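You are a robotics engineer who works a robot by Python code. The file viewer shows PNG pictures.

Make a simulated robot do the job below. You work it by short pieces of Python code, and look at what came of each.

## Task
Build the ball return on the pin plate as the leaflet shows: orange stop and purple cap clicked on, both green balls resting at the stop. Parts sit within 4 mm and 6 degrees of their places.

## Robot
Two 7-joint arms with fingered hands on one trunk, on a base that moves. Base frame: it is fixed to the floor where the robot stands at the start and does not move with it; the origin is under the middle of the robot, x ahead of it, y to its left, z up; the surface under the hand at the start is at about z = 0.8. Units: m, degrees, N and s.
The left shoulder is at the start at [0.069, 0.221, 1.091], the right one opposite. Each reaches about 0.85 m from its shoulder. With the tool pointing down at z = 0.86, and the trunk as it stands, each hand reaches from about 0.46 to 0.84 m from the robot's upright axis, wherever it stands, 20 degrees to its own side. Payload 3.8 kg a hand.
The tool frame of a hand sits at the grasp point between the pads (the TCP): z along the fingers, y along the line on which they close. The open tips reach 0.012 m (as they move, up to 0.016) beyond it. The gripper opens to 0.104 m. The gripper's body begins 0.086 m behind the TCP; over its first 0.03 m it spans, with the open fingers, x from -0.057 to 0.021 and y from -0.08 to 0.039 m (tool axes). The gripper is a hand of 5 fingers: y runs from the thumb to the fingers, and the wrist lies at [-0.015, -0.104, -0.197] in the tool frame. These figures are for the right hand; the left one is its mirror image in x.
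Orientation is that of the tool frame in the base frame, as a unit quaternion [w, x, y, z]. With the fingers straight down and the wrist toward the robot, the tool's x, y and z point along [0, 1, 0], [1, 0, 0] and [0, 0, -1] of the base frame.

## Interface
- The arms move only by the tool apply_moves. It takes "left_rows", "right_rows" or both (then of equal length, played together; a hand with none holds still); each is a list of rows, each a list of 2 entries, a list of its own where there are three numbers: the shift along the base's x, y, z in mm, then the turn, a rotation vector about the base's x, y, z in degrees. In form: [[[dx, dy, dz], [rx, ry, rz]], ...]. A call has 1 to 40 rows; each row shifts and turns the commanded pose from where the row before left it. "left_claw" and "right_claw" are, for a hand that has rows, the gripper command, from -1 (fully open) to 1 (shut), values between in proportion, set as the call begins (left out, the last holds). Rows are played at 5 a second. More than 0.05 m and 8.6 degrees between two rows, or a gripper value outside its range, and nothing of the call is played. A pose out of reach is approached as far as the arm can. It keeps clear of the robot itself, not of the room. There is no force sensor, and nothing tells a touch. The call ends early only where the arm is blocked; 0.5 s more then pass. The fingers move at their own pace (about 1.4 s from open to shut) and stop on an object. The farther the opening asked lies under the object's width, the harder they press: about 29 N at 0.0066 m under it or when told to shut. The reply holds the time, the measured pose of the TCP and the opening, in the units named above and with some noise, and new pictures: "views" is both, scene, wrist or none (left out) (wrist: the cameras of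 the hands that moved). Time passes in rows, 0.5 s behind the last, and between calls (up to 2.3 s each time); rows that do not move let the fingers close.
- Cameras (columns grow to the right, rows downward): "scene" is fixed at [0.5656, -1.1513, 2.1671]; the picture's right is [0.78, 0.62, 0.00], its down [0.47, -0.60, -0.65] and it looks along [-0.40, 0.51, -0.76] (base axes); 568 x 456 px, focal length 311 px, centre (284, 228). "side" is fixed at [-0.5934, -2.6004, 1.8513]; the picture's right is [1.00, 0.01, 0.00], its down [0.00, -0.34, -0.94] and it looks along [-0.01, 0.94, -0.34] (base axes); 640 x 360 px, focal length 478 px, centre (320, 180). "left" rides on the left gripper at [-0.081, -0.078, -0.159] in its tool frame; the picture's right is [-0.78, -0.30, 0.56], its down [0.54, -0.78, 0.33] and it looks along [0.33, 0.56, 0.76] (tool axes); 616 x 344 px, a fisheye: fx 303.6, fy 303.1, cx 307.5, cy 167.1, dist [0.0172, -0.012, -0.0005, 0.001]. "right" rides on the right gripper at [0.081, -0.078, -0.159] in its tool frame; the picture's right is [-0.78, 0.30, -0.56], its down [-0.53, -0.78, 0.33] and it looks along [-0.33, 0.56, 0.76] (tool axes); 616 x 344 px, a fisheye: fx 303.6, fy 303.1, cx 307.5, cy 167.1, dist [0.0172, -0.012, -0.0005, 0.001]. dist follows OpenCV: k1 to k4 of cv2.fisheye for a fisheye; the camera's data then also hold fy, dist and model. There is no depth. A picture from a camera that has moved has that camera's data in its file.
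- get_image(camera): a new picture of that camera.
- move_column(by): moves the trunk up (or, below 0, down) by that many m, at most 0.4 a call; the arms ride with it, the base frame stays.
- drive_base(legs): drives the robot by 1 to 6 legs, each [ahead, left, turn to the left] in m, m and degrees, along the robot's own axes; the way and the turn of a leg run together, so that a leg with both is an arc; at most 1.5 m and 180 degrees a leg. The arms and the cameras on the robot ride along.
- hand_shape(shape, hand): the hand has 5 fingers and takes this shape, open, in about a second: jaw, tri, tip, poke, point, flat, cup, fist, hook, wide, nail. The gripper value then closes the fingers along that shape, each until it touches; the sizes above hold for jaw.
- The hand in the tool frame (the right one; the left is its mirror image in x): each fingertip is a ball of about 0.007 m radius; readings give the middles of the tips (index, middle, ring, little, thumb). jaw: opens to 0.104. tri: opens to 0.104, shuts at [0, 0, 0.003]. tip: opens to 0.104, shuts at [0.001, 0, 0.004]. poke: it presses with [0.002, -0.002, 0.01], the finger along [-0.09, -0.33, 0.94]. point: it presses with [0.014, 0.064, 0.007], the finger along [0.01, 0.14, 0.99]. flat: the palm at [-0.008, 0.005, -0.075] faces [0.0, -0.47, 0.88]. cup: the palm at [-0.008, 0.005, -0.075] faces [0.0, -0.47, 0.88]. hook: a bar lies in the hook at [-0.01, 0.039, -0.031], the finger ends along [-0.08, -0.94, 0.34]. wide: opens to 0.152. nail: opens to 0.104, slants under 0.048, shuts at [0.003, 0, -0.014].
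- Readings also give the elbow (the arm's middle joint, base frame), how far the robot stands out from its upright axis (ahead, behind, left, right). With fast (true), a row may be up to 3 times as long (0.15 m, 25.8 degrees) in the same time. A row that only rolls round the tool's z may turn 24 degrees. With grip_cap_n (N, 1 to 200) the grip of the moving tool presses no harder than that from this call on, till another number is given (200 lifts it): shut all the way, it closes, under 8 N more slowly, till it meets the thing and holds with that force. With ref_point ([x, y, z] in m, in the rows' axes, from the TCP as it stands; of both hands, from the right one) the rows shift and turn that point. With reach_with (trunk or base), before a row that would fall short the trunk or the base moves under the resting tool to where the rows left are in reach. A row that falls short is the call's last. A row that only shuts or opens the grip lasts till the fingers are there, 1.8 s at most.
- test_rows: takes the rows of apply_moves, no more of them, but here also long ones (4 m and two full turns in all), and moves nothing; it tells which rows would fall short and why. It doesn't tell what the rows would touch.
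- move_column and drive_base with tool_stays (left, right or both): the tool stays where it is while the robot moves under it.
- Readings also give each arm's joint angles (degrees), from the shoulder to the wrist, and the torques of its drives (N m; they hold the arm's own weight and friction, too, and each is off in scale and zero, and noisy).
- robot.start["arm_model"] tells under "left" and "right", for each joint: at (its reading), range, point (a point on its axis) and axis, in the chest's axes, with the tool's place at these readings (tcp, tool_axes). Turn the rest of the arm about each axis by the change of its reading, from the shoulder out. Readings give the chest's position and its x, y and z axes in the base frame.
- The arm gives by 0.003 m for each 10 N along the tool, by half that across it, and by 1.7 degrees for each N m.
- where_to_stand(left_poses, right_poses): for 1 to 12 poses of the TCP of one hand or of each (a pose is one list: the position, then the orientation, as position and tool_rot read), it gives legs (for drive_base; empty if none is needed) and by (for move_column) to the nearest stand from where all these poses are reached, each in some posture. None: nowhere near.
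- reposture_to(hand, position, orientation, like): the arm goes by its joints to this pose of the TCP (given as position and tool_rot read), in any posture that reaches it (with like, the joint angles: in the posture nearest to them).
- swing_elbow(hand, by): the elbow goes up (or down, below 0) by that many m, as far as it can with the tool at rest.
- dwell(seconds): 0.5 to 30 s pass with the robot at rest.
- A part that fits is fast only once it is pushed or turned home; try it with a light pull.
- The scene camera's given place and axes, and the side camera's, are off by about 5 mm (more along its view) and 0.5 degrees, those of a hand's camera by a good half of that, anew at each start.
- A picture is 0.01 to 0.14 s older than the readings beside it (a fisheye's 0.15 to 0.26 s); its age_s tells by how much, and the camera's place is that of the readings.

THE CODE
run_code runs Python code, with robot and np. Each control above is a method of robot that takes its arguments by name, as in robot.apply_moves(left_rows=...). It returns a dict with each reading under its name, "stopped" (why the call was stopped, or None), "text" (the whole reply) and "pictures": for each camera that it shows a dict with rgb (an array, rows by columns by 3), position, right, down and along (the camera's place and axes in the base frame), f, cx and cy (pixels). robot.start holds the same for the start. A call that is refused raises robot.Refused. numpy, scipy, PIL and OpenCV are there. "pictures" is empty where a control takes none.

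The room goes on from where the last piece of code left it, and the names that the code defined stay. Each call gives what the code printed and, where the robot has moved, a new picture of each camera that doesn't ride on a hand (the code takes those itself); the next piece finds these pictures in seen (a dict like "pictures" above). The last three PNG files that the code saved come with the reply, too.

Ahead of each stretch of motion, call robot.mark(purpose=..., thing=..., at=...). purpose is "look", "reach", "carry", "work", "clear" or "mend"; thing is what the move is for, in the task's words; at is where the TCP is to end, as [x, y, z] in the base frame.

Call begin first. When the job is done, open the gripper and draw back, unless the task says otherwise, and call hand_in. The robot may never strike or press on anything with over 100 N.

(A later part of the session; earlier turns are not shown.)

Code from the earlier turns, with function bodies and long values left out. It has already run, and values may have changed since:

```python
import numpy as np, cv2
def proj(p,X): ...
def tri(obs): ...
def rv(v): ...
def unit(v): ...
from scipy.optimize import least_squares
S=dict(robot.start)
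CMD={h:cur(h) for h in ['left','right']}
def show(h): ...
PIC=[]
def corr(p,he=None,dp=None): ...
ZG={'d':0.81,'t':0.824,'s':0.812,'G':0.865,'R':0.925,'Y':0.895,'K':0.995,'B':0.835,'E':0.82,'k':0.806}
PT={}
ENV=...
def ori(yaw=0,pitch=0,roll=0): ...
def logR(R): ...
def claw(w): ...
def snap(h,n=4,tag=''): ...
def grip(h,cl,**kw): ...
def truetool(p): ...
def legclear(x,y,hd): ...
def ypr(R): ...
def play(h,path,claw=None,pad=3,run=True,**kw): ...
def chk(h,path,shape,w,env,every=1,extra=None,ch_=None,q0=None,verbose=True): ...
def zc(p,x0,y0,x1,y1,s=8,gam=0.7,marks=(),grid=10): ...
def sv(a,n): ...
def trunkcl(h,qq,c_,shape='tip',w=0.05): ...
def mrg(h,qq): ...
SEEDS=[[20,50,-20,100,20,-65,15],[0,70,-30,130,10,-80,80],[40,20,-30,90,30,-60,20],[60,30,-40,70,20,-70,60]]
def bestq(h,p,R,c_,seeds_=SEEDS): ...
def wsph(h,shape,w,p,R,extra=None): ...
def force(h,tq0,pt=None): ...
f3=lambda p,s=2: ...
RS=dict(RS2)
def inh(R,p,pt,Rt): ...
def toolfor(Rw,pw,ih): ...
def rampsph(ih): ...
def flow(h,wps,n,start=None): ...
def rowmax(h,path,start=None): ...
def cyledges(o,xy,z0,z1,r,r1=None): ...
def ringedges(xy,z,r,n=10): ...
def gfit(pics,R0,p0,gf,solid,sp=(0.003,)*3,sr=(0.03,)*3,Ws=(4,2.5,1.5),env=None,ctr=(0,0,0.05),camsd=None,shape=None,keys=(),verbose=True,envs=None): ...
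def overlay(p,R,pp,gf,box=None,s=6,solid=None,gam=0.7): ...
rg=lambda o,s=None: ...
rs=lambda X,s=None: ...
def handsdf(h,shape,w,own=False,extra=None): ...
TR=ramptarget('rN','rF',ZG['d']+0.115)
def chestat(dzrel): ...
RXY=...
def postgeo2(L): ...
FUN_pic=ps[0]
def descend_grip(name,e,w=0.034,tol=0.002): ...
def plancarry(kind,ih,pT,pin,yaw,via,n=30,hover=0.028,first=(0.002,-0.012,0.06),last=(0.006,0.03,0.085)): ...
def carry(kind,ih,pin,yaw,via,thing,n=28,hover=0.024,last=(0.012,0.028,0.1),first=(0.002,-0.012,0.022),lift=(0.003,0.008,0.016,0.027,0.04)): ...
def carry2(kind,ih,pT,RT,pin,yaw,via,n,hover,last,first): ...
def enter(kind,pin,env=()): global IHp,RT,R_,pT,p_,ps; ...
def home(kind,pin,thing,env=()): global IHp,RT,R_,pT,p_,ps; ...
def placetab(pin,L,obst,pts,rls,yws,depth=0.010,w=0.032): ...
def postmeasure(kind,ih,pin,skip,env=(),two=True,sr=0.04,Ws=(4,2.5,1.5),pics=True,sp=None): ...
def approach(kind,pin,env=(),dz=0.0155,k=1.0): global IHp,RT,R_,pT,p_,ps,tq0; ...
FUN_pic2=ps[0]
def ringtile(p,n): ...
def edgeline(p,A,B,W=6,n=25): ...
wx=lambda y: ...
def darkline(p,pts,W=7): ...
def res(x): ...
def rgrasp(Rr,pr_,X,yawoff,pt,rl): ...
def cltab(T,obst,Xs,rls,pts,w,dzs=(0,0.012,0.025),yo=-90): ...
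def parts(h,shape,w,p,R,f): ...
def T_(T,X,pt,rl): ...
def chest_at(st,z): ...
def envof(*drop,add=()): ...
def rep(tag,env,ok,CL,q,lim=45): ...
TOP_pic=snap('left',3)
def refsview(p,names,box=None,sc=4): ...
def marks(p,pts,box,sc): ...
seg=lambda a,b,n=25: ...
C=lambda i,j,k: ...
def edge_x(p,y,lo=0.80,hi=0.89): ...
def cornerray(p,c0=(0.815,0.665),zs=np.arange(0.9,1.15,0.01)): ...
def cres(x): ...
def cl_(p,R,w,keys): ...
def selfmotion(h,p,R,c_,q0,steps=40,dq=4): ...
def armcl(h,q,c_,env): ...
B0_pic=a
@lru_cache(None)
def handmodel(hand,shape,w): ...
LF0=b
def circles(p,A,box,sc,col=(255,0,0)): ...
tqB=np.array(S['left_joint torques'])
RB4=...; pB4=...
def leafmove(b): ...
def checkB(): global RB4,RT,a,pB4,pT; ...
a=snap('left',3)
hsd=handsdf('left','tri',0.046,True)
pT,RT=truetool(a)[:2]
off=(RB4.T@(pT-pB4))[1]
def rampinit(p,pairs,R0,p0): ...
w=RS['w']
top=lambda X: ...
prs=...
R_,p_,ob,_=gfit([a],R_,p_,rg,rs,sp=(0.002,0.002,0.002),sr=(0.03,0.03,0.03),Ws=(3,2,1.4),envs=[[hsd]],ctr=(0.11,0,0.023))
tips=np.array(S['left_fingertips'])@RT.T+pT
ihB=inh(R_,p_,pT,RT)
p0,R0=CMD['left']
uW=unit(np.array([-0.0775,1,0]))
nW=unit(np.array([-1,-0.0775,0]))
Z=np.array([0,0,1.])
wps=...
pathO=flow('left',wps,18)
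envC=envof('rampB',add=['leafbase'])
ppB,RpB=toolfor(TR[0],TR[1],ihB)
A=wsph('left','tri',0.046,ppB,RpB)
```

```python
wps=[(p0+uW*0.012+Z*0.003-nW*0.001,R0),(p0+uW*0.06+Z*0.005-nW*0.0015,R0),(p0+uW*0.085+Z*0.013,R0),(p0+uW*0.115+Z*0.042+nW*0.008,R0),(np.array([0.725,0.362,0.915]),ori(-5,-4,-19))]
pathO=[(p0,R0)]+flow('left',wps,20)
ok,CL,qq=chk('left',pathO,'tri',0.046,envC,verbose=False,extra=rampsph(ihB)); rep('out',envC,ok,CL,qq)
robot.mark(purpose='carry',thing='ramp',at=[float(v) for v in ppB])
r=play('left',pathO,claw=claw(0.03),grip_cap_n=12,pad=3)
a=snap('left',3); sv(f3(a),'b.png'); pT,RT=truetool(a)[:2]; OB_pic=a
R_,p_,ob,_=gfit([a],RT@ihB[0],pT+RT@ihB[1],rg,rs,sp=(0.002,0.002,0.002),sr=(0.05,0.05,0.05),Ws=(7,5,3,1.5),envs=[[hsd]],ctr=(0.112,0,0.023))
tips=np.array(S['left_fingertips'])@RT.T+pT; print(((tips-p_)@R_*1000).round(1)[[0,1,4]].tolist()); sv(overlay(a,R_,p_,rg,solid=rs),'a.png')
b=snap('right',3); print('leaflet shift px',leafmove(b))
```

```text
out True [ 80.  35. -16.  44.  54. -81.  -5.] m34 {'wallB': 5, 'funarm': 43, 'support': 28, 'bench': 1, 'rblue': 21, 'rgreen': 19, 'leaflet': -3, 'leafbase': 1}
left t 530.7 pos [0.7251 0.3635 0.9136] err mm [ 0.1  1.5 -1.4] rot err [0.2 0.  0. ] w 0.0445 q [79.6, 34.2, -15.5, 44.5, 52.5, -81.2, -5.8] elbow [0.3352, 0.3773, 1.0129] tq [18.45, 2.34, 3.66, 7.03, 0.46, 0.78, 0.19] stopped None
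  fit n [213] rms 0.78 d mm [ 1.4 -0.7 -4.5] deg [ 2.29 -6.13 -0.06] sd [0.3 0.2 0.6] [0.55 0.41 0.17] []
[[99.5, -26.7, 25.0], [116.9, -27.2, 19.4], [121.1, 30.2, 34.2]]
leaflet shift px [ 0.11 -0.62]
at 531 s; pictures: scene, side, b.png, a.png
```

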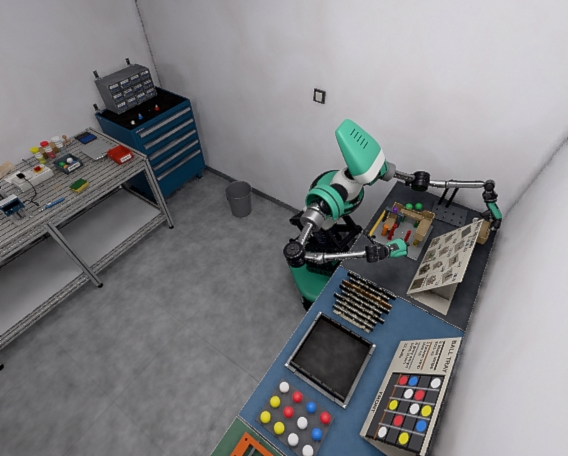

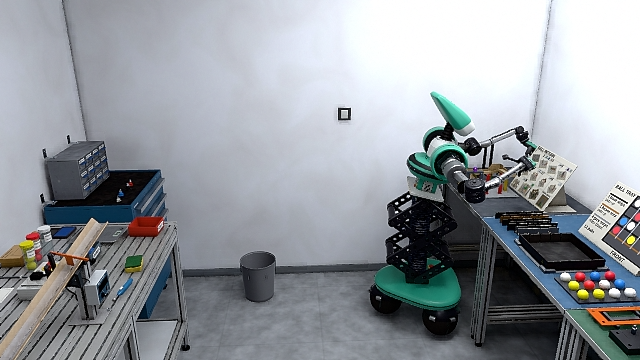

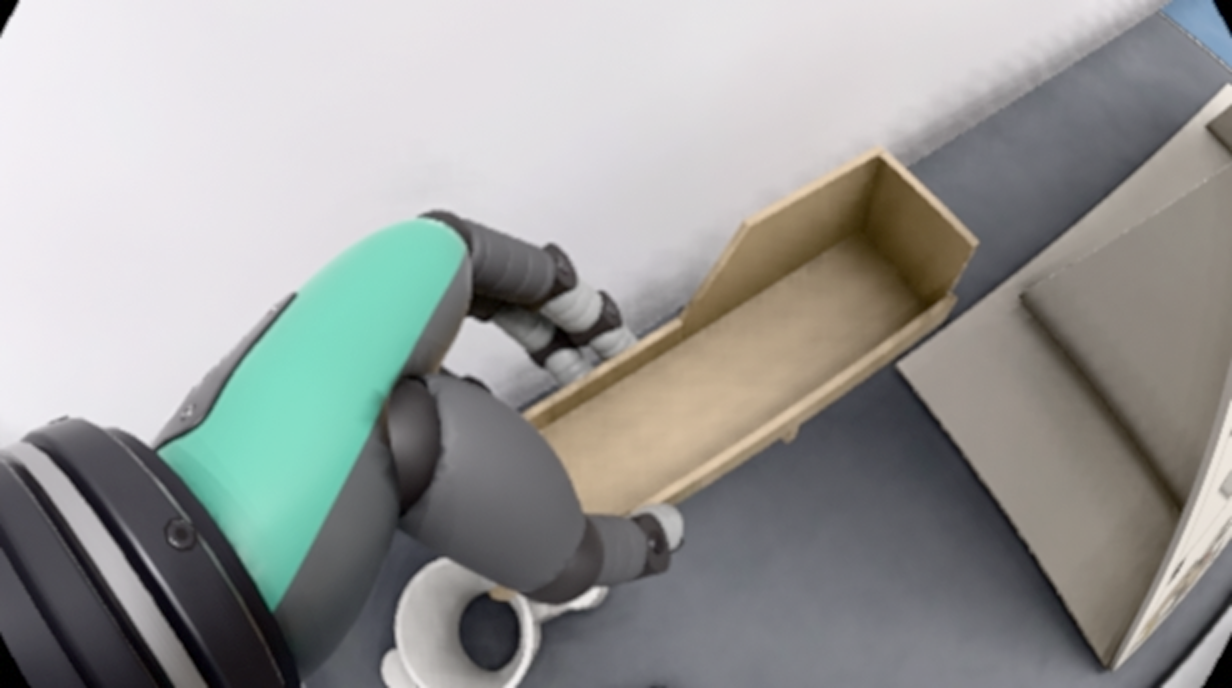

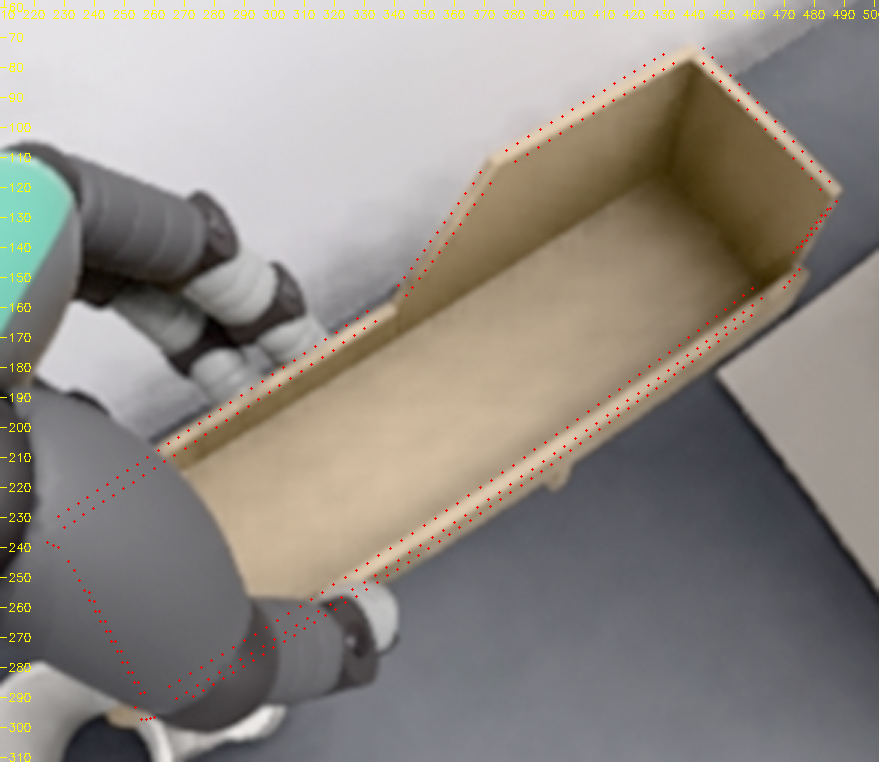

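```python
best=None
for tilt in (-2,0,2,4):
    Ri=RT@ihB[0]; pi_=pT+RT@ihB[1]; c=pi_+Ri@[0.112,0,0.023]; Rj=Ri@rv([tilt,-3,0]); pj=c-Rj@[0.112,0,0.023]
    Rk,pk,ob,_=gfit([a],Rj,pj,rg,rs,sp=(0.002,0.002,0.002),sr=(0.04,0.04,0.04),Ws=(3,2,1.4),envs=[[hsd]],ctr=(0.112,0,0.023))
    print(np.degrees(logR(Ri.T@Rk)).round(2),((tips-pk)@Rk*1000).round(1)[[0,1,4]].tolist())
    if best is None or len(ob[0]['I'])>best[0]: best=(len(ob[0]['I']),Rk,pk)
R_,p_=best[1:]; sv(overlay(a,R_,p_,rg,solid=rs),'a.png')
```

```text
fit n [183] rms 0.66 d mm [-0.5 -1.5 -0.9] deg [ 2.53 -0.83  1.6 ] sd [0.2 0.2 0.6] [0.47 0.44 0.19] []
[-3.04 -5.5   1.52] [[99.2, -28.0, 23.7], [116.1, -29.2, 16.9], [122.5, 28.9, 28.0]]
  fit n [168] rms 0.65 d mm [-0.9  1.1 -0.8] deg [-0.23 -1.89  0.86] sd [0.2 0.2 0.6] [0.53 0.46 0.19] []
[-1.81 -2.59  0.96] [[96.9, -28.1, 23.6], [114.1, -29.3, 17.7], [119.4, 29.1, 27.9]]
  fit n [173] rms 0.67 d mm [-0.5  0.7 -1.3] deg [ 0.06 -3.51  0.7 ] sd [0.2 0.3 0.6] [0.52 0.46 0.18] []
[-1.46 -2.69  0.87] [[97.4, -27.8, 24.3], [114.6, -29.0, 18.4], [119.9, 29.4, 28.2]]
  fit n [157] rms 0.71 d mm [ 0.1  0.  -1.7] deg [ 0.54 -3.3   0.39] sd [0.2 0.2 0.4] [0.48 0.54 0.17] []
[ 0.68 -3.17  0.55] [[98.4, -27.4, 25.9], [115.5, -28.7, 19.9], [120.5, 30.1, 27.5]]
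at 531 s; pictures: a.png
```

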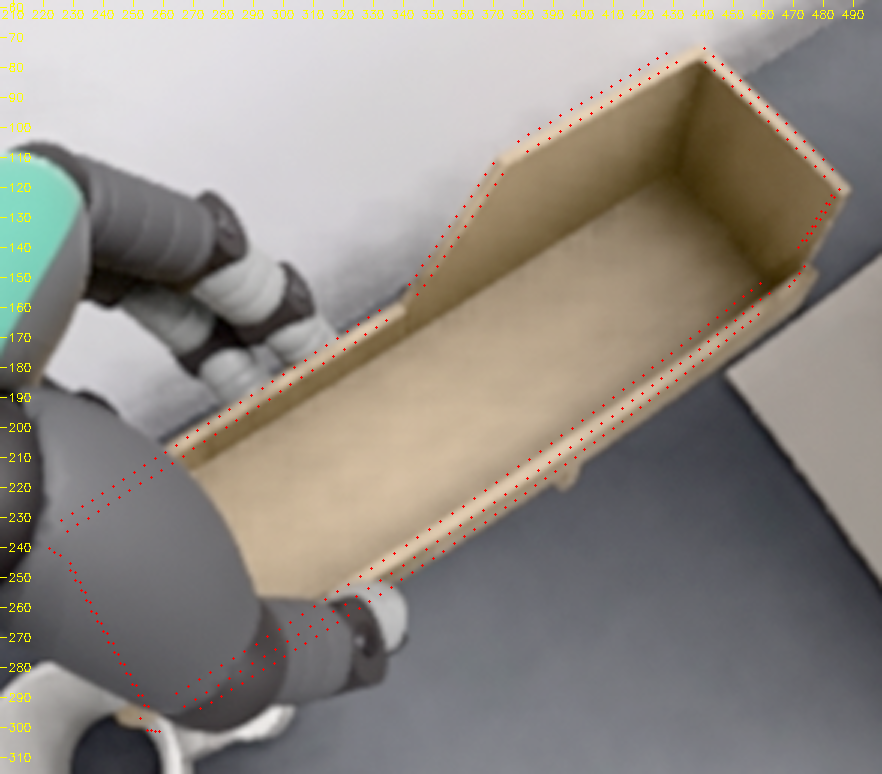

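```python
prs=[([0,-w,RS['Zt']],(439.5,73)),([RS['lr'],-w,RS['Zt']],(371.5,110)),([RS['lr2'],-w,top(RS['lr2'])],(339,158.5)),([0,w,top(0)],(478,148)),([RS['L'],w,top(RS['L'])],(246,297)),([0,w,RS['zb']],(473.5,160)),([RS['xh'],w-0.001,0],(394,221))]
def rampinit2(p,pairs,R0,p0,ctr=(0.112,0,0.023)):
    c=corr(p); X=np.array([k[0] for k in pairs]); uv=np.array([k[1] for k in pairs],float); ctr=np.array(ctr)
    un=lambda x:(R0@rv(x[3:]),p0+R0@ctr+x[:3]-R0@rv(x[3:])@ctr)
    f=lambda x:np.r_[(proj(c,X@un(x)[0].T+un(x)[1])-uv).ravel(),x[:3]/0.003,x[3:]/8]
    s=least_squares(f,np.zeros(6),x_scale=[1e-3]*3+[1]*3); print(s.x.round(4),s.fun.round(1)); return un(s.x)
Rj,pj=rampinit2(a,prs,Ri,pi_)
R_,p_,ob,_=gfit([a],Rj,pj,rg,rs,sp=(0.002,0.002,0.002),sr=(0.03,0.03,0.03),Ws=(2.5,1.8,1.4),envs=[[hsd]],ctr=(0.112,0,0.023))
print(np.degrees(logR(Ri.T@R_)).round(2),((tips-p_)@R_*1000).round(1)[[0,1,4]].tolist()); sv(overlay(a,R_,p_,rg,solid=rs),'a.png')
```

```text
[-0.0002  0.0004 -0.0013  0.6642 -3.8375 -1.7218] [-0.4 -0.1 -0.6 -0.5  0.5 -0.3  0.9  1.2 -0.1  0.3 -1.   0.1  0.7 -0.6 -0.1  0.1 -0.4  0.1 -0.5 -0.2]
  fit n [253] rms 0.23 d mm [-0.6 -0.3  1.2] deg [ 0.53 -0.9   0.59] sd [0.1 0.1 0.3] [0.29 0.27 0.11] []
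[-0.25 -4.3  -1.09] [[98.8, -28.5, 24.1], [115.9, -29.3, 17.7], [119.3, 29.5, 26.2]]
at 531 s; pictures: a.png
```

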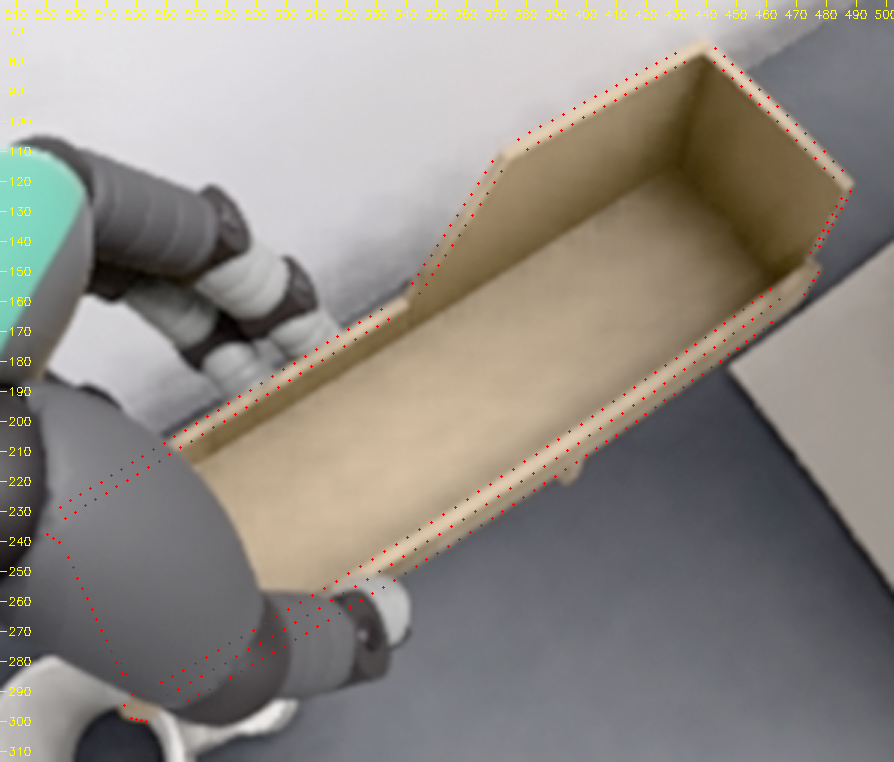

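```python
ihB=inh(R_,p_,pT,RT); ppB,RpB=toolfor(TR[0],TR[1],ihB); print(ppB,ypr(RpB)); envC=envof('rampB')
A=wsph('left','tri',0.046,ppB,RpB); hm=handmodel('left','tri',0.046)
for k in ('ryel','prF','prN'):
    d=ENV[k](A[:,:3])-A[:,3]; print(k,int(d.min()*1000),hm[np.argmin(d)].round(3))
pl,Rl=CMD['left']; offR=TR[0]@np.array([-0.002,0.002,0])
for up in (0.14,0.2):
    qq=np.array(S['left_joint angles'],float)
    for k in np.linspace(0,1,5)[1:]:
        ok,CL,qq=chk('left',[(pl+[0,0,up*k],Rl)],'tri',0.046,envC,verbose=False,ch_=chestat(up*k),q0=qq,extra=rampsph(ihB)); rep('col',envC,ok,CL,qq)
    wps=[(np.array([0.60,0.335,1.07]),ori(-40,-5,-22)),(np.array([0.46,0.20,1.05]),ori(-80,-5,-24)),(ppB+offR+[-0.004,0.02,0.075],RpB),(ppB+offR+[0,0,0.04],RpB)]
    path4=flow('left',wps,30,start=(pl+[0,0,up],Rl)); print(rowmax('left',path4,(pl+[0,0,up],Rl)))
    ok,CL,q5=chk('left',path4,'tri',0.046,envC,verbose=True,every=4,ch_=chestat(up),q0=qq,extra=rampsph(ihB)); rep('carry',envC,ok,CL,q5); print(trunkcl('left',q5,chestat(up)))
```

```text
[0.3987 0.0719 0.9507] [-96.5916  -5.0561 -24.5135]
ryel 6 [ 0.04   0.016 -0.044  0.008]
prF 28 [0.011 0.03  0.004 0.007]
prN 36 [-0.006  0.03   0.004  0.007]
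col True [ 80.  33. -16.  38.  52. -79.  -8.] m35 {'wallB': 34}
col True [ 84.  30. -18.  28.  51. -76. -12.] m26 {'wallB': 34, 'leaflet': 43}
col True [ 91.  26. -19.  11.  49. -71. -18.] m8 {'wallB': 35, 'leaflet': 25}
col False [ 81.  29. -19.  26.  50. -75. -12.] m23 {'leaflet': 6}
(np.float64(0.0233), np.float64(4.7))
0 False [ 84.  28. -19.  21.  50. -75. -16.] [0.7195 0.3619 1.0561] {'leaflet': 5}
4 True [ 80.  31. -15.  27.  54. -84. -23.] [0.6804 0.3579 1.0631] {'leaflet': 6}
8 True [ 70.  34. -12.  45.  62. -98. -28.] [0.623  0.343  1.0693] {}
12 True [  61.   35.   -9.   60.   70. -110.  -31.] [0.5598 0.3114 1.0679] {}
16 True [  53.   35.  -13.   76.   82. -114.  -30.] [0.4985 0.2481 1.0583] {}
20 True [  50.   34.  -21.   88.   90. -114.  -29.] [0.4431 0.1796 1.0469] {}
24 True [  47.   28.  -26.   96.   90. -114.  -26.] [0.3972 0.1136 1.0339] {}
28 True [  47.   24.  -31.   93.   86. -111.  -30.] [0.3951 0.078  1.0001] {'ryel': 27}
29 True [  46.   23.  -32.   92.   85. -110.  -31.] [0.3966 0.0738 0.9907] {'prF': 28, 'prN': 28, 'ryel': 17}
carry False [  46.   23.  -32.   92.   85. -110.  -31.] m5 {'leaflet': 5, 'prF': 28, 'prN': 28, 'ryel': 17}
0.14984791258776464
col True [ 82.  32. -17.  34.  51. -78. -10.] m32 {'wallB': 34}
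col True [ 91.  26. -19.  11.  50. -71. -18.] m8 {'wallB': 34, 'leaflet': 28}
col False [ 82.  28. -19.  23.  50. -74. -13.] m21 {'leaflet': 6}
col False [ 80.  28. -19.  23.  49. -74. -13.] m21 {'leaflet': 30}
(np.float64(0.0235), np.float64(4.6))
0 False [ 80.  28. -19.  23.  50. -75. -15.] [0.7197 0.3619 1.1127] {'leaflet': 28}
4 False [ 85.  27. -15.  11.  52. -77. -30.] [0.6816 0.3581 1.0966] {'leaflet': 20}
8 True [ 67.  32. -11.  38.  60. -92. -33.] [0.6252 0.3437 1.0763] {}
12 True [  55.   33.   -8.   55.   67. -104.  -38.] [0.562  0.3131 1.0638] {}
16 True [  46.   30.   -9.   72.   73. -112.  -38.] [0.4999 0.2497 1.0566] {}
20 True [  41.   28.  -16.   84.   79. -114.  -37.] [0.444  0.1806 1.047 ] {}
24 True [  38.   23.  -23.   92.   79. -114.  -35.] [0.3974 0.114  1.0341] {}
28 True [  38.   19.  -28.   88.   75. -110.  -39.] [0.395  0.0781 1.0002] {'ryel': 27}
29 True [  38.   19.  -28.   86.   75. -109.  -40.] [0.3966 0.0738 0.9907] {'prF': 28, 'prN': 28, 'ryel': 17}
carry False [  38.   19.  -28.   86.   75. -109.  -40.] m5 {'leaflet': 20, 'prF': 28, 'prN': 28, 'ryel': 17}
0.11716298698851191
at 531 s; pictures: none, as the robot has not moved
```

```python
def crop(p,X,half=55,sc=5):
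    uv=proj(corr(p),np.array(X)).astype(int); x0=int(np.clip(uv[0]-half,0,616-2*half)); y0=int(np.clip(uv[1]-half,0,344-2*half)); return zc(p,x0,y0,x0+2*half,y0+2*half,sc,gam=1.0)
F0=[0.703,0.474,0.825]
sv(np.vstack([np.hstack([crop(p,F0) for p in (FUN_pic,FUN_pic2)]),np.hstack([crop(p,F0) for p in (PIC[35],TOP_pic)])]),'a.png')
sv(np.vstack([np.hstack([crop(p,F0) for p in (B0_pic,OB_pic)]),np.hstack([crop(p,F0) for p in (PIC[7],PIC[18])])]),'b.png')
sv(np.hstack([crop(LF0,F0,25,11),crop(PIC[144],F0)]),'c.png')
```

```text
at 531 s; pictures: a.png, b.png, c.png
```

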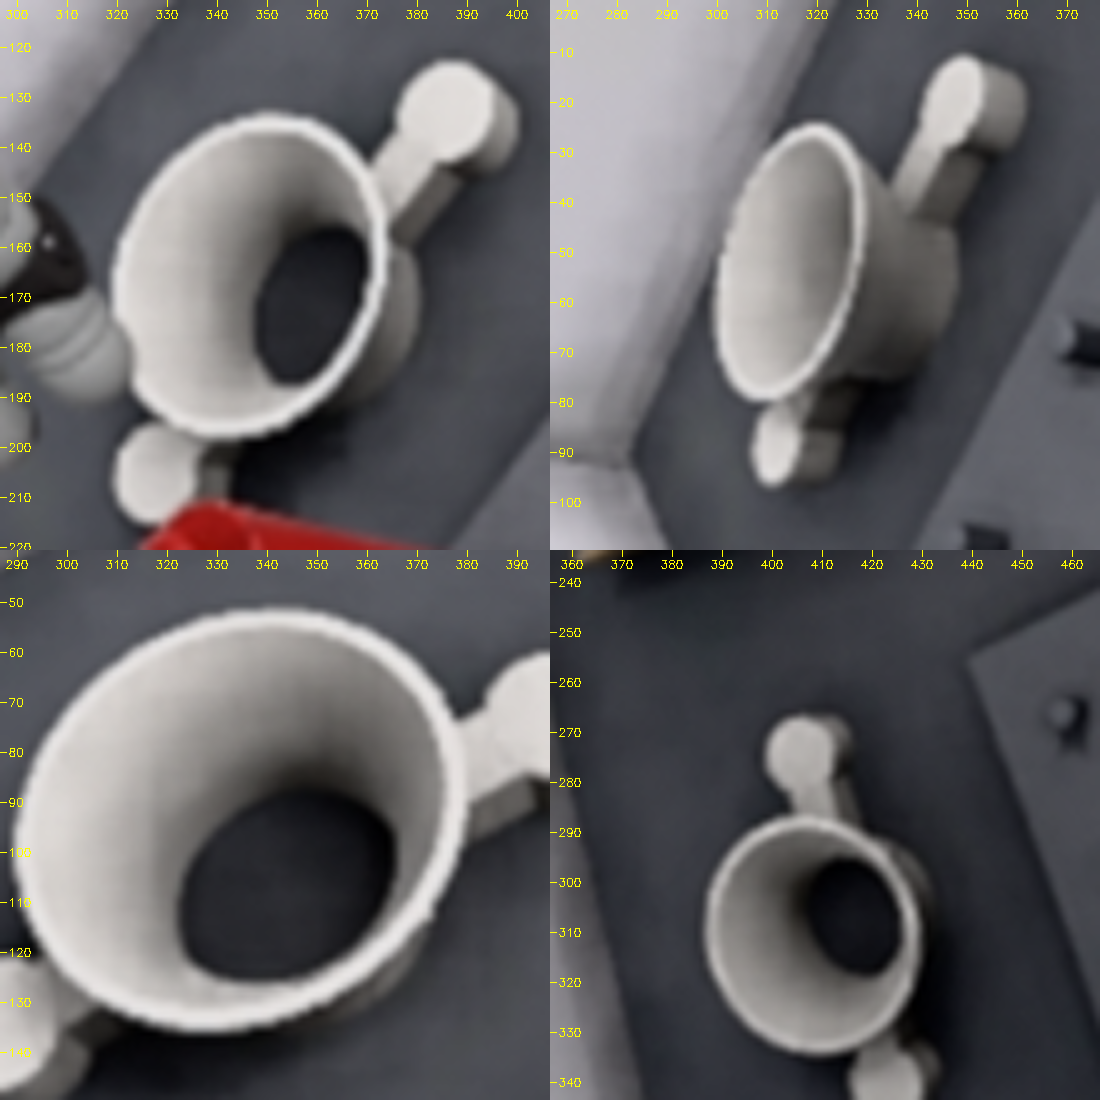

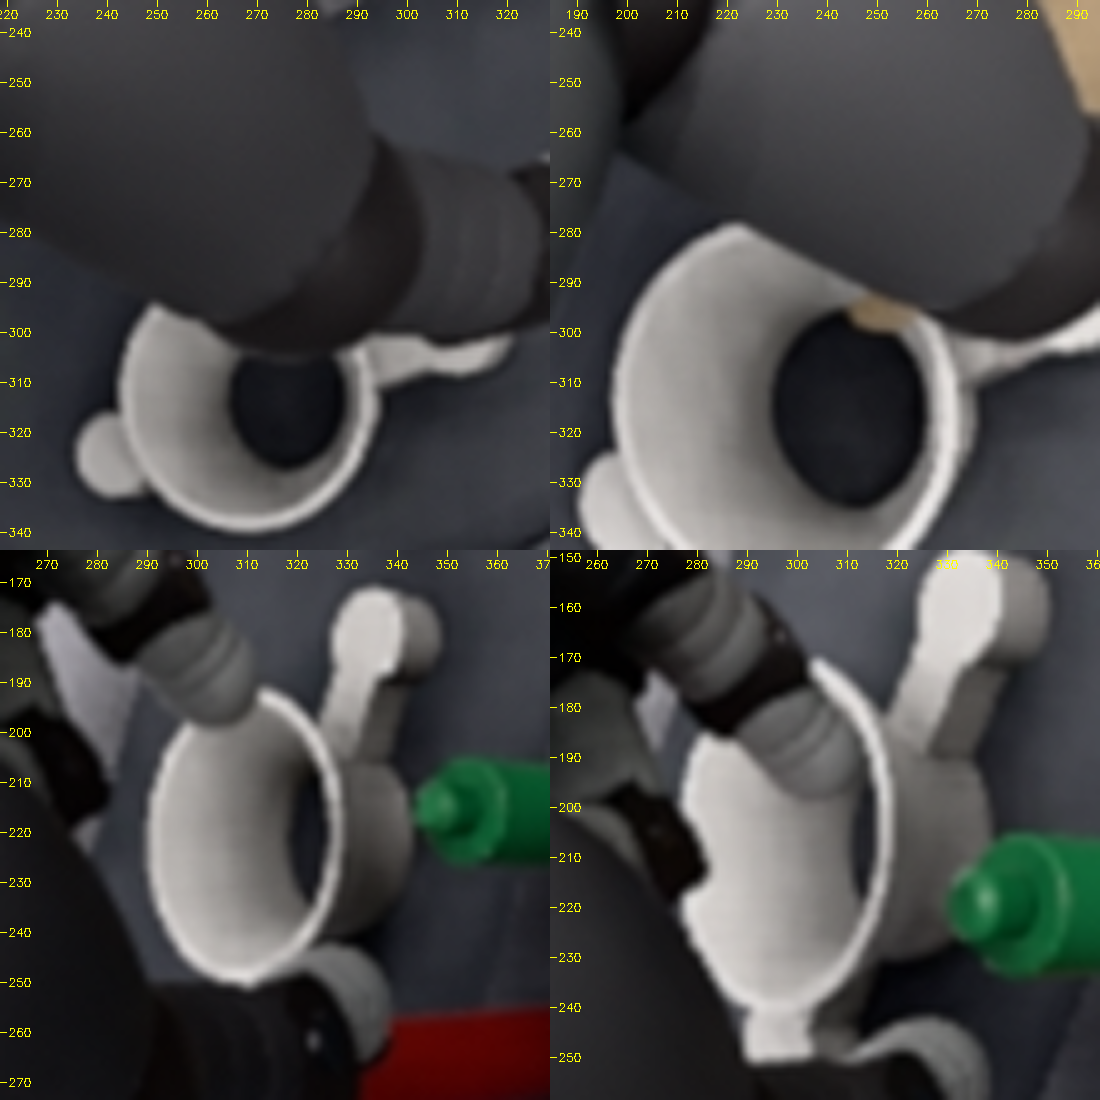

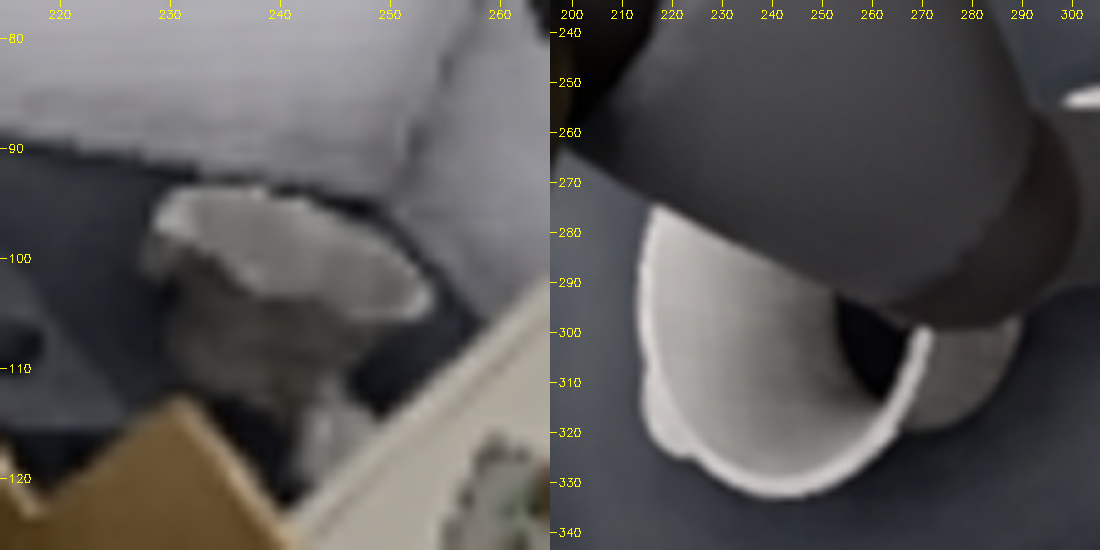

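```python
FS=dict(R=0.0345,H=0.044,t=0.003,ri=0.022,ro=0.025,hc=0.02,d=0.054,rb=0.011,hb=0.016,wa=0.006,za=0.0)
def fgeo(o,s=None):
    s=s or FS; z=np.zeros(2); E=ringedges(z,s['H'],s['R'],20)+ringedges(z,s['H'],s['R']-s['t'],20)+ringedges(z,0.0003,s['ri'],16)+ringedges(z,0.0003,s['ro'],16)+cyledges(o,z,0.001,s['hc']-0.002,s['ro'])
    for sg in (1,-1):
        c=np.array([sg*s['d'],0]); E+=ringedges(c,s['hb'],s['rb'],12)+ringedges(c,0.0003,s['rb'],12)+cyledges(o,c,0.001,s['hb']-0.001,s['rb'])
        for sy in (1,-1):
            for zz in (s['hb'],s['za']+0.0003): E.append([np.array([sg*(s['ro']+0.001),sy*s['wa'],zz]),np.array([sg*(s['d']-s['rb']),sy*s['wa'],zz])])
    return np.array(E)
def fsol(X,s=None):
    s=s or FS; rr=np.hypot(X[...,0],X[...,1]); z=X[...,2]; k=np.clip((z-s['hc'])/(s['H']-s['hc']),0,1); ro=s['ro']+(s['R']-s['ro'])*k; ri=s['ri']+(s['R']-s['t']-s['ri'])*k; e=0.0006
    body=(rr<ro-e)&(rr>ri+e)&(z>e)&(z<s['H']-e); ax=np.abs(X[...,0])
    return body|((np.hypot(ax-s['d'],X[...,1])<s['rb']-e)&(z>e)&(z<s['hb']-e))|((ax>s['ri']+0.002)&(ax<s['d'])&(np.abs(X[...,1])<s['wa']-e)&(z>s['za']+e)&(z<s['hb']-e))
b1=tri([(corr(FUN_pic),385.5,132.5),(corr(FUN_pic2),346.5,20),(corr(TOP_pic),405.5,274)]); b2=tri([(corr(FUN_pic),327,205.5),(corr(FUN_pic2),311.5,89.5),(corr(TOP_pic),422.5,339.5)]); rc=tri([(corr(FUN_pic),346.5,165.5),(corr(FUN_pic2),314.5,52),(corr(TOP_pic),408,310)])
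print(b1,b2,rc,np.linalg.norm(b1[0]-b2[0]),np.linalg.norm(np.array(PT['kI'])-PT['kO']))
dF=b2[0]-b1[0]; RF=rv([0,0,np.degrees(np.arctan2(dF[1],dF[0]))]); pF=np.r_[((b1[0]+b2[0])/2)[:2],0.8]; FS['hb']=(b1[0][2]+b2[0][2])/2-0.8; FS['H']=rc[0][2]-0.8; FS['d']=np.linalg.norm(np.array(PT['kI'])-PT['kO'])/2
fp=[FUN_pic,FUN_pic2,PIC[35],TOP_pic,PIC[7],PIC[18],PIC[26]]
for it in range(2):
    RF,pF,ob,FS=gfit(fp,RF,pF,fgeo,fsol,sp=(0.003,0.003,0.0003),sr=(0.001,0.001,0.03),Ws=(3,2,1.4) if it==0 else (1.6,1.2),ctr=(0,0,0.02),camsd=0.001,shape=FS,keys=('R','H','t','ri','ro','rb','hb','wa','za'))
print(pF,np.degrees(np.arctan2(RF[1,0],RF[0,0])),{k:round(v*1000,1) for k,v in FS.items()})
def ov(p,R,pp,gf,so,X,half=55,sc=5):
    uv=proj(corr(p),np.array(X)).astype(int); x0=int(np.clip(uv[0]-half,0,616-2*half)); y0=int(np.clip(uv[1]-half,0,344-2*half)); return overlay(p,R,pp,gf,(x0,y0,x0+2*half,y0+2*half),sc,so,gam=1.0)
sv(np.vstack([np.hstack([ov(p,RF,pF,fgeo,fsol,F0) for p in pp_]) for pp_ in ((FUN_pic,FUN_pic2),(PIC[7],PIC[18]))]),'a.png')
```

```text
(array([0.7074, 0.4232, 0.8154]), [array([-0.3, -0. ]), array([ 0. , -0.4]), array([0.4, 0.1])]) (array([0.6987, 0.5309, 0.8155]), [array([0. , 0.1]), array([-0.1, -1.3]), array([0.8, 0.6])]) (array([0.7034, 0.4769, 0.8352]), [array([-0.8, -0.1]), array([0.2, 0. ]), array([ 0.3, -0.4])]) 0.1080290812248571 0.10789313225273993
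  fit n [233, 236, 223, 211, 140, 144, 221] rms 0.37 d mm [ 1.3  0.1 -0.2] deg [-0.01 -0.04 -0.34] sd [0.2 0.1 0.3] [0.05 0.07 0.07] [-0.3 -0.5 -0.7  0.2 -0.8 -0.2 -0.9 -0.9 -0.1 -1.   0.  -0.4 -1.   0.3 -0.8  1.   0.8 -1.3  1.9  0.7  0.9 -0.6 -0.3  1.2 -2.   1.4  1. ]
  fit n [228, 218, 214, 206, 136, 138, 217] rms 0.30 d mm [ 0.2  0.1 -0.2] deg [-0.02 -0.01 -0.02] sd [0.2 0.1 0.3] [0.05 0.06 0.07] [-0.7 -0.7 -0.5  0.3 -0.8 -0.3 -0.8 -0.8 -0.2 -0.9 -0.  -0.5 -1.1  0.3 -0.8  1.1  0.9 -1.4  0.  -0.   0.  -0.   0.1  0.   0.   0.   0. ]
[0.7045 0.4773 0.7996] 94.2847861319369 {'R': np.float64(36.4), 'H': np.float64(35.9), 't': np.float64(3.9), 'ri': np.float64(21.3), 'ro': np.float64(24.8), 'hc': 20.0, 'd': np.float64(53.9), 'rb': np.float64(12.2), 'hb': np.float64(13.4), 'wa': np.float64(7.4), 'za': np.float64(1.1)}
at 531 s; pictures: a.png
```

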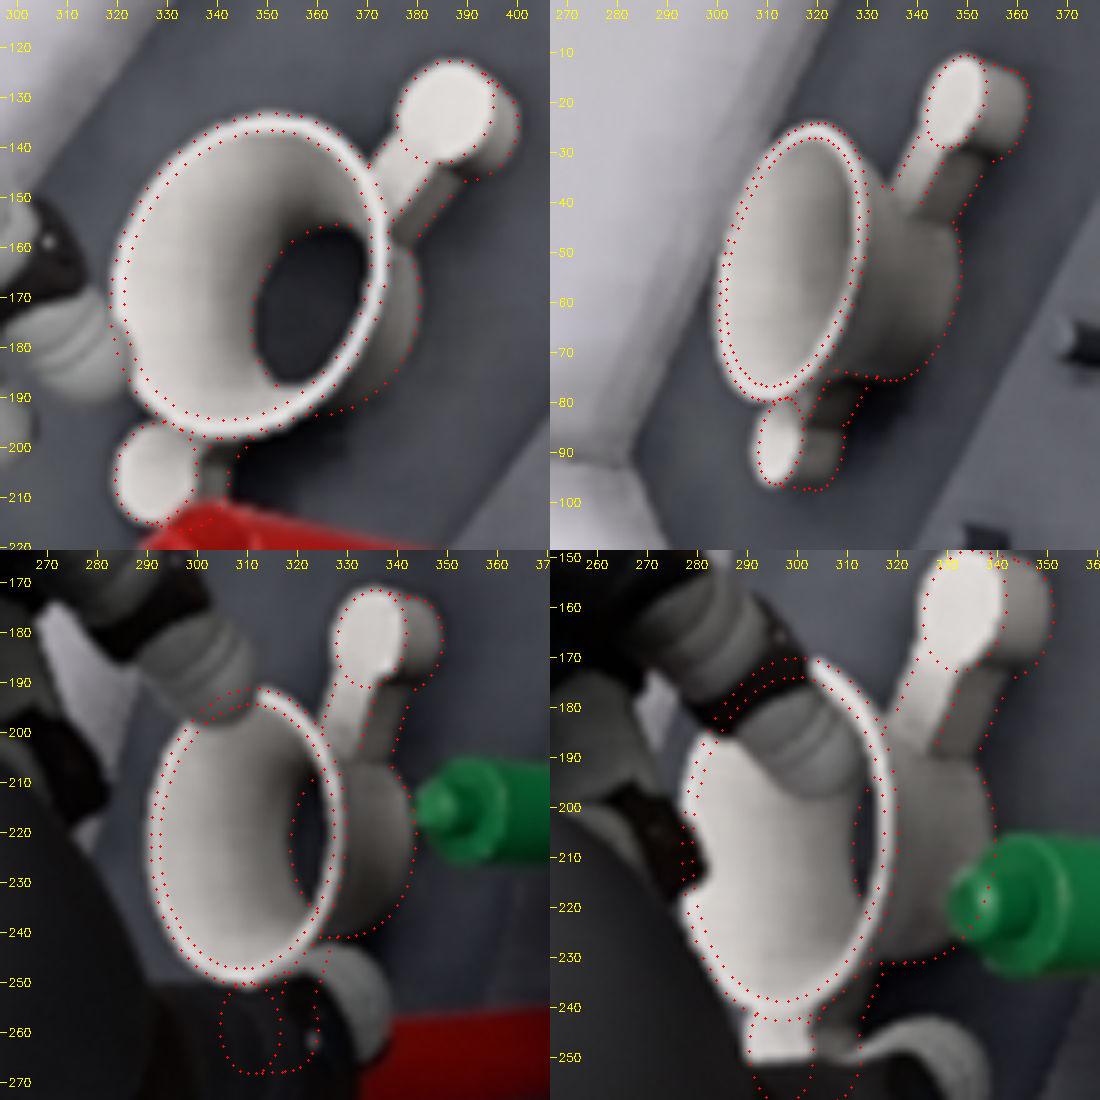

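```python
import time
cF=(np.array(PT['kI'])+PT['kO'])/2; angF=np.degrees(np.arctan2(*(np.array(PT['kI'])-PT['kO'])[::-1])); TF=(rv([0,0,angF]),np.r_[cF,ZG['d']+0.188]); print(cF,angF)
tk={}
tk['red']=(ppB,[RpB])
tk['k2']=(np.r_[RXY['k2'],0.98],[ori(y,0,r) for y,r in ((-35,12),(-60,12),(0,12))])
tk['kI']=(np.r_[PT['kI'],0.985],[ori(y,0,12) for y in (-60,-90,-110)])
tk['kO']=(np.r_[PT['kO'],0.985],[ori(y,0,12) for y in (-60,-90,-110)])
tk['fpick']=(np.r_[pF[:2],0.835],[ori(y,0,5) for y in (15,0,-25)])
tk['fput']=(np.r_[cF,1.035],[ori(y,0,5) for y in (-30,-50,-75)])
tk['ball']=(np.array([0.332,0.352,0.83]),[ori(y,0,10) for y in (0,-40,-80)])
tk['drop']=(np.r_[cF,1.05],[ori(y,p,10) for y,p in ((-40,10),(-70,10),(-70,30))])
print(SEEDS)
def scan(st,zs,names=None):
    print(st,'leg %.3f'%legclear(*st))
    for n,(p,Rs_) in tk.items():
        if names and n not in names: continue
        o=[]
        for z in zs:
            c_=chest_at(st,z); b=[(bestq('left',p,R,c_,SEEDS[:2]),R) for R in Rs_]; b=[k for k in b if k[0]]
            if b: k,R=max(b,key=lambda k:k[0][0]); o.append('%3.0f(m%2.0f t%3.0f w%3.0f y%4.0f)'%(k[0],mrg('left',k[1]),k[2]*1000,min(999,k[3]*1000),ypr(R)[0]))
            else: o.append('%24s'%'-')
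        print(' %-6s'%n,*o)
t0=time.time()
for st in ((-0.11,0.03,0),(-0.075,0.03,0),(-0.045,0.03,0)): scan(st,(1.03,1.12,1.22,1.30,1.37))
print(time.time()-t0)
```

```text
[0.309  0.0663] 49.08508994508834
[[20, 50, -20, 100, 20, -65, 15], [0, 70, -30, 130, 10, -80, 80], [40, 20, -30, 90, 30, -60, 20], [60, 30, -40, 70, 20, -70, 60]]
(-0.11, 0.03, 0) leg 0.150
 red     13(m13 t189 w185 y -97)  17(m17 t194 w194 y -97)  19(m19 t168 w235 y -97)                        -                        -
 k2       5(m29 t255 w 13 y   0)   8(m37 t248 w 19 y   0)  17(m47 t225 w 43 y   0)  26(m56 t204 w 65 y   0)  27(m43 t188 w 67 y   0)
 kI      27(m27 t147 w 75 y-110)  28(m32 t197 w 70 y-110)  32(m37 t215 w 80 y-110)  37(m41 t192 w 93 y-110)  44(m45 t170 w109 y-110)
 kO      21(m25 t 51 w113 y-110)  23(m23 t104 w102 y-110)  29(m29 t147 w101 y-110)  36(m36 t159 w106 y-110)  43(m43 t153 w123 y-110)
 fpick                         -                        -                        -                        -                        -
 fput    10(m28 t 26 w 88 y -75)  23(m23 t 85 w 77 y -75)  25(m25 t135 w 77 y -75)  30(m30 t151 w 81 y -75)  35(m35 t155 w 97 y -75)
 ball     4(m 4 t144 w 60 y -40)  10(m16 t194 w 26 y -40)   4(m25 t202 w  9 y   0)  16(m40 t167 w 39 y   0)  27(m54 t136 w 68 y   0)
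 drop     8(m 8 t 21 w 38 y -70)  14(m14 t 63 w 58 y -70)  16(m16 t111 w 55 y -70)  21(m21 t126 w 54 y -70)  27(m27 t130 w 75 y -70)
(-0.075, 0.03, 0) leg 0.116
 red     16(m16 t202 w161 y -97)  20(m20 t206 w167 y -97)  23(m23 t183 w196 y -97)  25(m25 t152 w232 y -97)  13(m13 t110 w257 y -97)
 k2       0(m34 t229 w  0 y   0)   0(m33 t235 w  1 y   0)   9(m46 t231 w 21 y   0)  17(m56 t209 w 41 y   0)  25(m58 t191 w 62 y   0)
 kI      26(m28 t117 w 65 y-110)  24(m27 t166 w 59 y-110)  26(m33 t206 w 66 y-110)  31(m40 t197 w 78 y-110)  37(m47 t176 w 92 y-110)
 kO       8(m19 t 20 w110 y-110)  16(m16 t 71 w 97 y-110)  21(m21 t113 w 93 y-110)  28(m28 t125 w 96 y-110)  36(m36 t128 w112 y-110)
 fpick                         -                        -                        -                        -                        -
 fput    -3(m22 t -7 w 82 y -75)  16(m16 t 51 w 70 y -75)  18(m18 t101 w 68 y -75)  22(m22 t116 w 71 y -75)  28(m28 t121 w 75 y -75)
 ball     4(m 4 t148 w 61 y -40)   7(m12 t182 w 18 y -40)   8(m18 t237 w 20 y -80)  10(m33 t181 w 26 y   0)  22(m47 t148 w 55 y   0)
 drop    -3(m 2 t -8 w 29 y -70)   8(m 8 t 30 w 51 y -70)   9(m 9 t 77 w 47 y -70)  14(m14 t 92 w 45 y -70)  20(m20 t 96 w 65 y -70)
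(-0.045, 0.03, 0) leg 0.087
 red     18(m18 t182 w146 y -97)  22(m22 t213 w149 y -97)  25(m25 t191 w172 y -97)  27(m27 t163 w200 y -97)  29(m29 t132 w236 y -97)
 k2      -0(m18 t188 w -1 y -35)  -0(m16 t193 w -1 y -35)   2(m47 t237 w  6 y   0)  10(m55 t215 w 25 y   0)  17(m64 t196 w 44 y   0)
 kI      22(m22 t 93 w 58 y-110)  20(m20 t140 w 51 y-110)  22(m26 t178 w 55 y-110)  26(m33 t190 w 66 y-110)  32(m41 t180 w 79 y-110)
 kO      -3(m13 t -7 w110 y-110)  10(m10 t 43 w 94 y-110)  15(m15 t 84 w 88 y-110)  22(m22 t 96 w 89 y-110)  30(m30 t 99 w103 y-110)
 fpick   42(m42 t216 w126 y  15)                        -                        -                        -                        -
 fput   -14(m17 t-35 w 78 y -75)   9(m10 t 23 w 65 y -75)  11(m11 t 71 w 62 y -75)  16(m16 t 87 w 63 y -75)  22(m22 t 91 w 67 y -75)
 ball     2(m15 t214 w  6 y -80)   7(m 7 t161 w 23 y -40)   2(m24 t243 w  6 y -80)   6(m28 t184 w 14 y   0)  18(m42 t161 w 45 y   0)
 drop   -21(m 9 t-52 w 60 y -70)   1(m 2 t  1 w 46 y -70)   3(m 3 t 47 w 40 y -70)   8(m 8 t 62 w 38 y -70)  14(m14 t 66 w 56 y -70)
13.664623022079468
at 531 s; pictures: none, as the robot has not moved
```

```python
for st in ((-0.075,-0.02,0),(-0.045,-0.02,0),(-0.045,-0.01,6),(-0.06,-0.05,0)): scan(st,(0.96,1.03,1.22,1.30,1.37))
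```

```text
(-0.075, -0.02, 0) leg 0.110
 red     10(m10 t171 w184 y -97)  14(m14 t215 w178 y -97)  21(m21 t197 w213 y -97)  23(m23 t167 w248 y -97)  25(m25 t132 w303 y -97)
 k2      23(m31 t221 w 57 y   0)  19(m34 t232 w 49 y   0)  27(m49 t234 w 67 y   0)  27(m59 t215 w 67 y   0)  27(m47 t211 w 67 y   0)
 kI      24(m25 t 60 w 86 y -90)  25(m25 t146 w 86 y-110)  33(m33 t228 w 89 y-110)  40(m40 t209 w102 y-110)  45(m45 t189 w117 y-110)
 kO       2(m22 t  4 w137 y-110)  16(m16 t 43 w119 y-110)  18(m18 t129 w107 y-110)  25(m25 t140 w111 y-110)  33(m33 t143 w127 y-110)
 fpick                         -                        -                        -                        -                        -
 fput   -11(m23 t-28 w114 y -75)   5(m20 t 13 w 96 y -75)  16(m16 t113 w 84 y -75)  20(m20 t128 w 87 y -75)  26(m26 t132 w 93 y -75)
 ball    18(m25 t228 w 44 y -80)  19(m24 t219 w 48 y -80)  19(m19 t246 w 53 y -80)  24(m54 t206 w 61 y -80)  37(m55 t175 w 94 y -80)
 drop    -1(m10 t -4 w 35 y -70)   3(m 3 t 26 w 74 y -70)   8(m 8 t 92 w 62 y -70)  13(m13 t111 w 42 y -70)  21(m22 t114 w 52 y -70)
(-0.045, -0.02, 0) leg 0.080
 red     12(m12 t144 w169 y -97)  16(m16 t194 w162 y -97)  23(m23 t205 w189 y -97)  26(m26 t178 w217 y -97)  28(m28 t148 w252 y -97)
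 k2      20(m34 t228 w 49 y   0)  16(m37 t238 w 40 y   0)  21(m50 t240 w 54 y   0)  27(m58 t220 w 67 y   0)  27(m59 t203 w 67 y   0)
 kI      17(m21 t 42 w 80 y -90)  22(m22 t124 w 78 y-110)  26(m26 t202 w 79 y-110)  33(m33 t212 w 87 y-110)  41(m41 t195 w104 y-110)
 kO      -6(m17 t-16 w138 y-110)   8(m10 t 19 w117 y-110)  12(m12 t101 w100 y-110)  19(m19 t112 w103 y-110)  27(m27 t115 w118 y-110)
 fpick   35(m35 t219 w128 y  15)  27(m27 t216 w127 y  15)                        -                        -                        -
 fput   -19(m22 t-47 w111 y -75)  -4(m15 t-11 w 92 y -75)   9(m 9 t 85 w 77 y -75)  14(m14 t 99 w 79 y -75)  20(m20 t103 w 84 y -75)
 ball    19(m22 t231 w 49 y -80)  21(m22 t220 w 52 y -80)  26(m27 t190 w 65 y -40)  21(m57 t215 w 51 y -80)  33(m57 t183 w 82 y -80)
 drop    -7(m 6 t-16 w 32 y -70)  -9(m 8 t-22 w 74 y -70)   1(m 1 t 64 w 53 y -70)   8(m 8 t 86 w 31 y -70)  17(m17 t 88 w 41 y -70)
(-0.045, -0.01, 6) leg 0.062
 red     11(m11 t141 w173 y -97)  16(m16 t194 w167 y -97)  22(m22 t185 w202 y -97)  24(m24 t155 w236 y -97)  26(m26 t120 w284 y -97)
 k2      15(m29 t215 w 37 y   0)  12(m31 t225 w 30 y   0)  23(m47 t227 w 57 y   0)  27(m57 t206 w 67 y   0)  27(m52 t204 w 67 y   0)
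 kI      22(m22 t 75 w 87 y-110)  27(m27 t115 w 75 y-110)  31(m31 t202 w 81 y-110)  38(m38 t199 w 95 y-110)  44(m45 t179 w110 y-110)
 kO     -12(m22 t-29 w132 y-110)   5(m15 t 13 w114 y-110)  17(m17 t103 w102 y-110)  24(m24 t115 w107 y-110)  32(m32 t117 w124 y-110)
 fpick   20(m20 t186 w127 y  15)                        -                        -                        -                        -
 fput   -25(m24 t-63 w105 y -75)  -7(m19 t-18 w 88 y -75)  14(m14 t 87 w 79 y -75)  19(m19 t102 w 83 y -75)  25(m25 t106 w 90 y -75)
 ball    11(m23 t227 w 28 y -80)  13(m24 t216 w 32 y -80)  15(m15 t236 w 46 y -80)  24(m35 t186 w 60 y   0)  35(m49 t154 w 89 y   0)
 drop   -15(m 9 t-37 w 53 y -70)  -2(m 1 t -5 w 37 y -70)   6(m 6 t 66 w 58 y -70)  12(m12 t 86 w 42 y -70)  20(m21 t 89 w 49 y -70)
(-0.06, -0.05, 0) leg 0.096
 red      9(m 9 t168 w188 y -97)  13(m13 t217 w182 y -97)  21(m21 t208 w213 y -97)  23(m23 t181 w244 y -97)  25(m25 t150 w285 y -97)
 k2      27(m34 t229 w 67 y   0)  27(m31 t262 w 67 y   0)  27(m53 t243 w 67 y   0)  27(m57 t229 w 67 y   0)  26(m44 t215 w 66 y   0)
 kI      24(m24 t 74 w 85 y -90)  24(m24 t153 w 98 y-110)  30(m30 t231 w101 y-110)  37(m37 t219 w111 y-110)  45(m45 t211 w121 y-110)
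 kO       7(m16 t 17 w111 y-110)  12(m12 t 49 w125 y-110)  14(m14 t128 w114 y-110)  21(m21 t139 w119 y-110)  29(m29 t141 w134 y-110)
 fpick                         -                        -                        -                        -                        -
 fput    -6(m21 t-14 w123 y -75)   8(m17 t 20 w105 y -75)  12(m12 t110 w 94 y -75)  16(m16 t125 w 97 y -75)  22(m22 t129 w102 y -75)
 ball    24(m24 t229 w 77 y -80)  25(m25 t240 w 62 y -80)  34(m34 t200 w 85 y -40)  35(m52 t209 w 87 y -80)  42(m51 t182 w104 y   0)
 drop     7(m 9 t 17 w 98 y -70)   4(m10 t 11 w 88 y -70)   5(m 5 t 92 w 73 y -70)  12(m12 t115 w 61 y -70)  20(m20 t118 w 74 y -70)
at 531 s; pictures: none, as the robot has not moved
```

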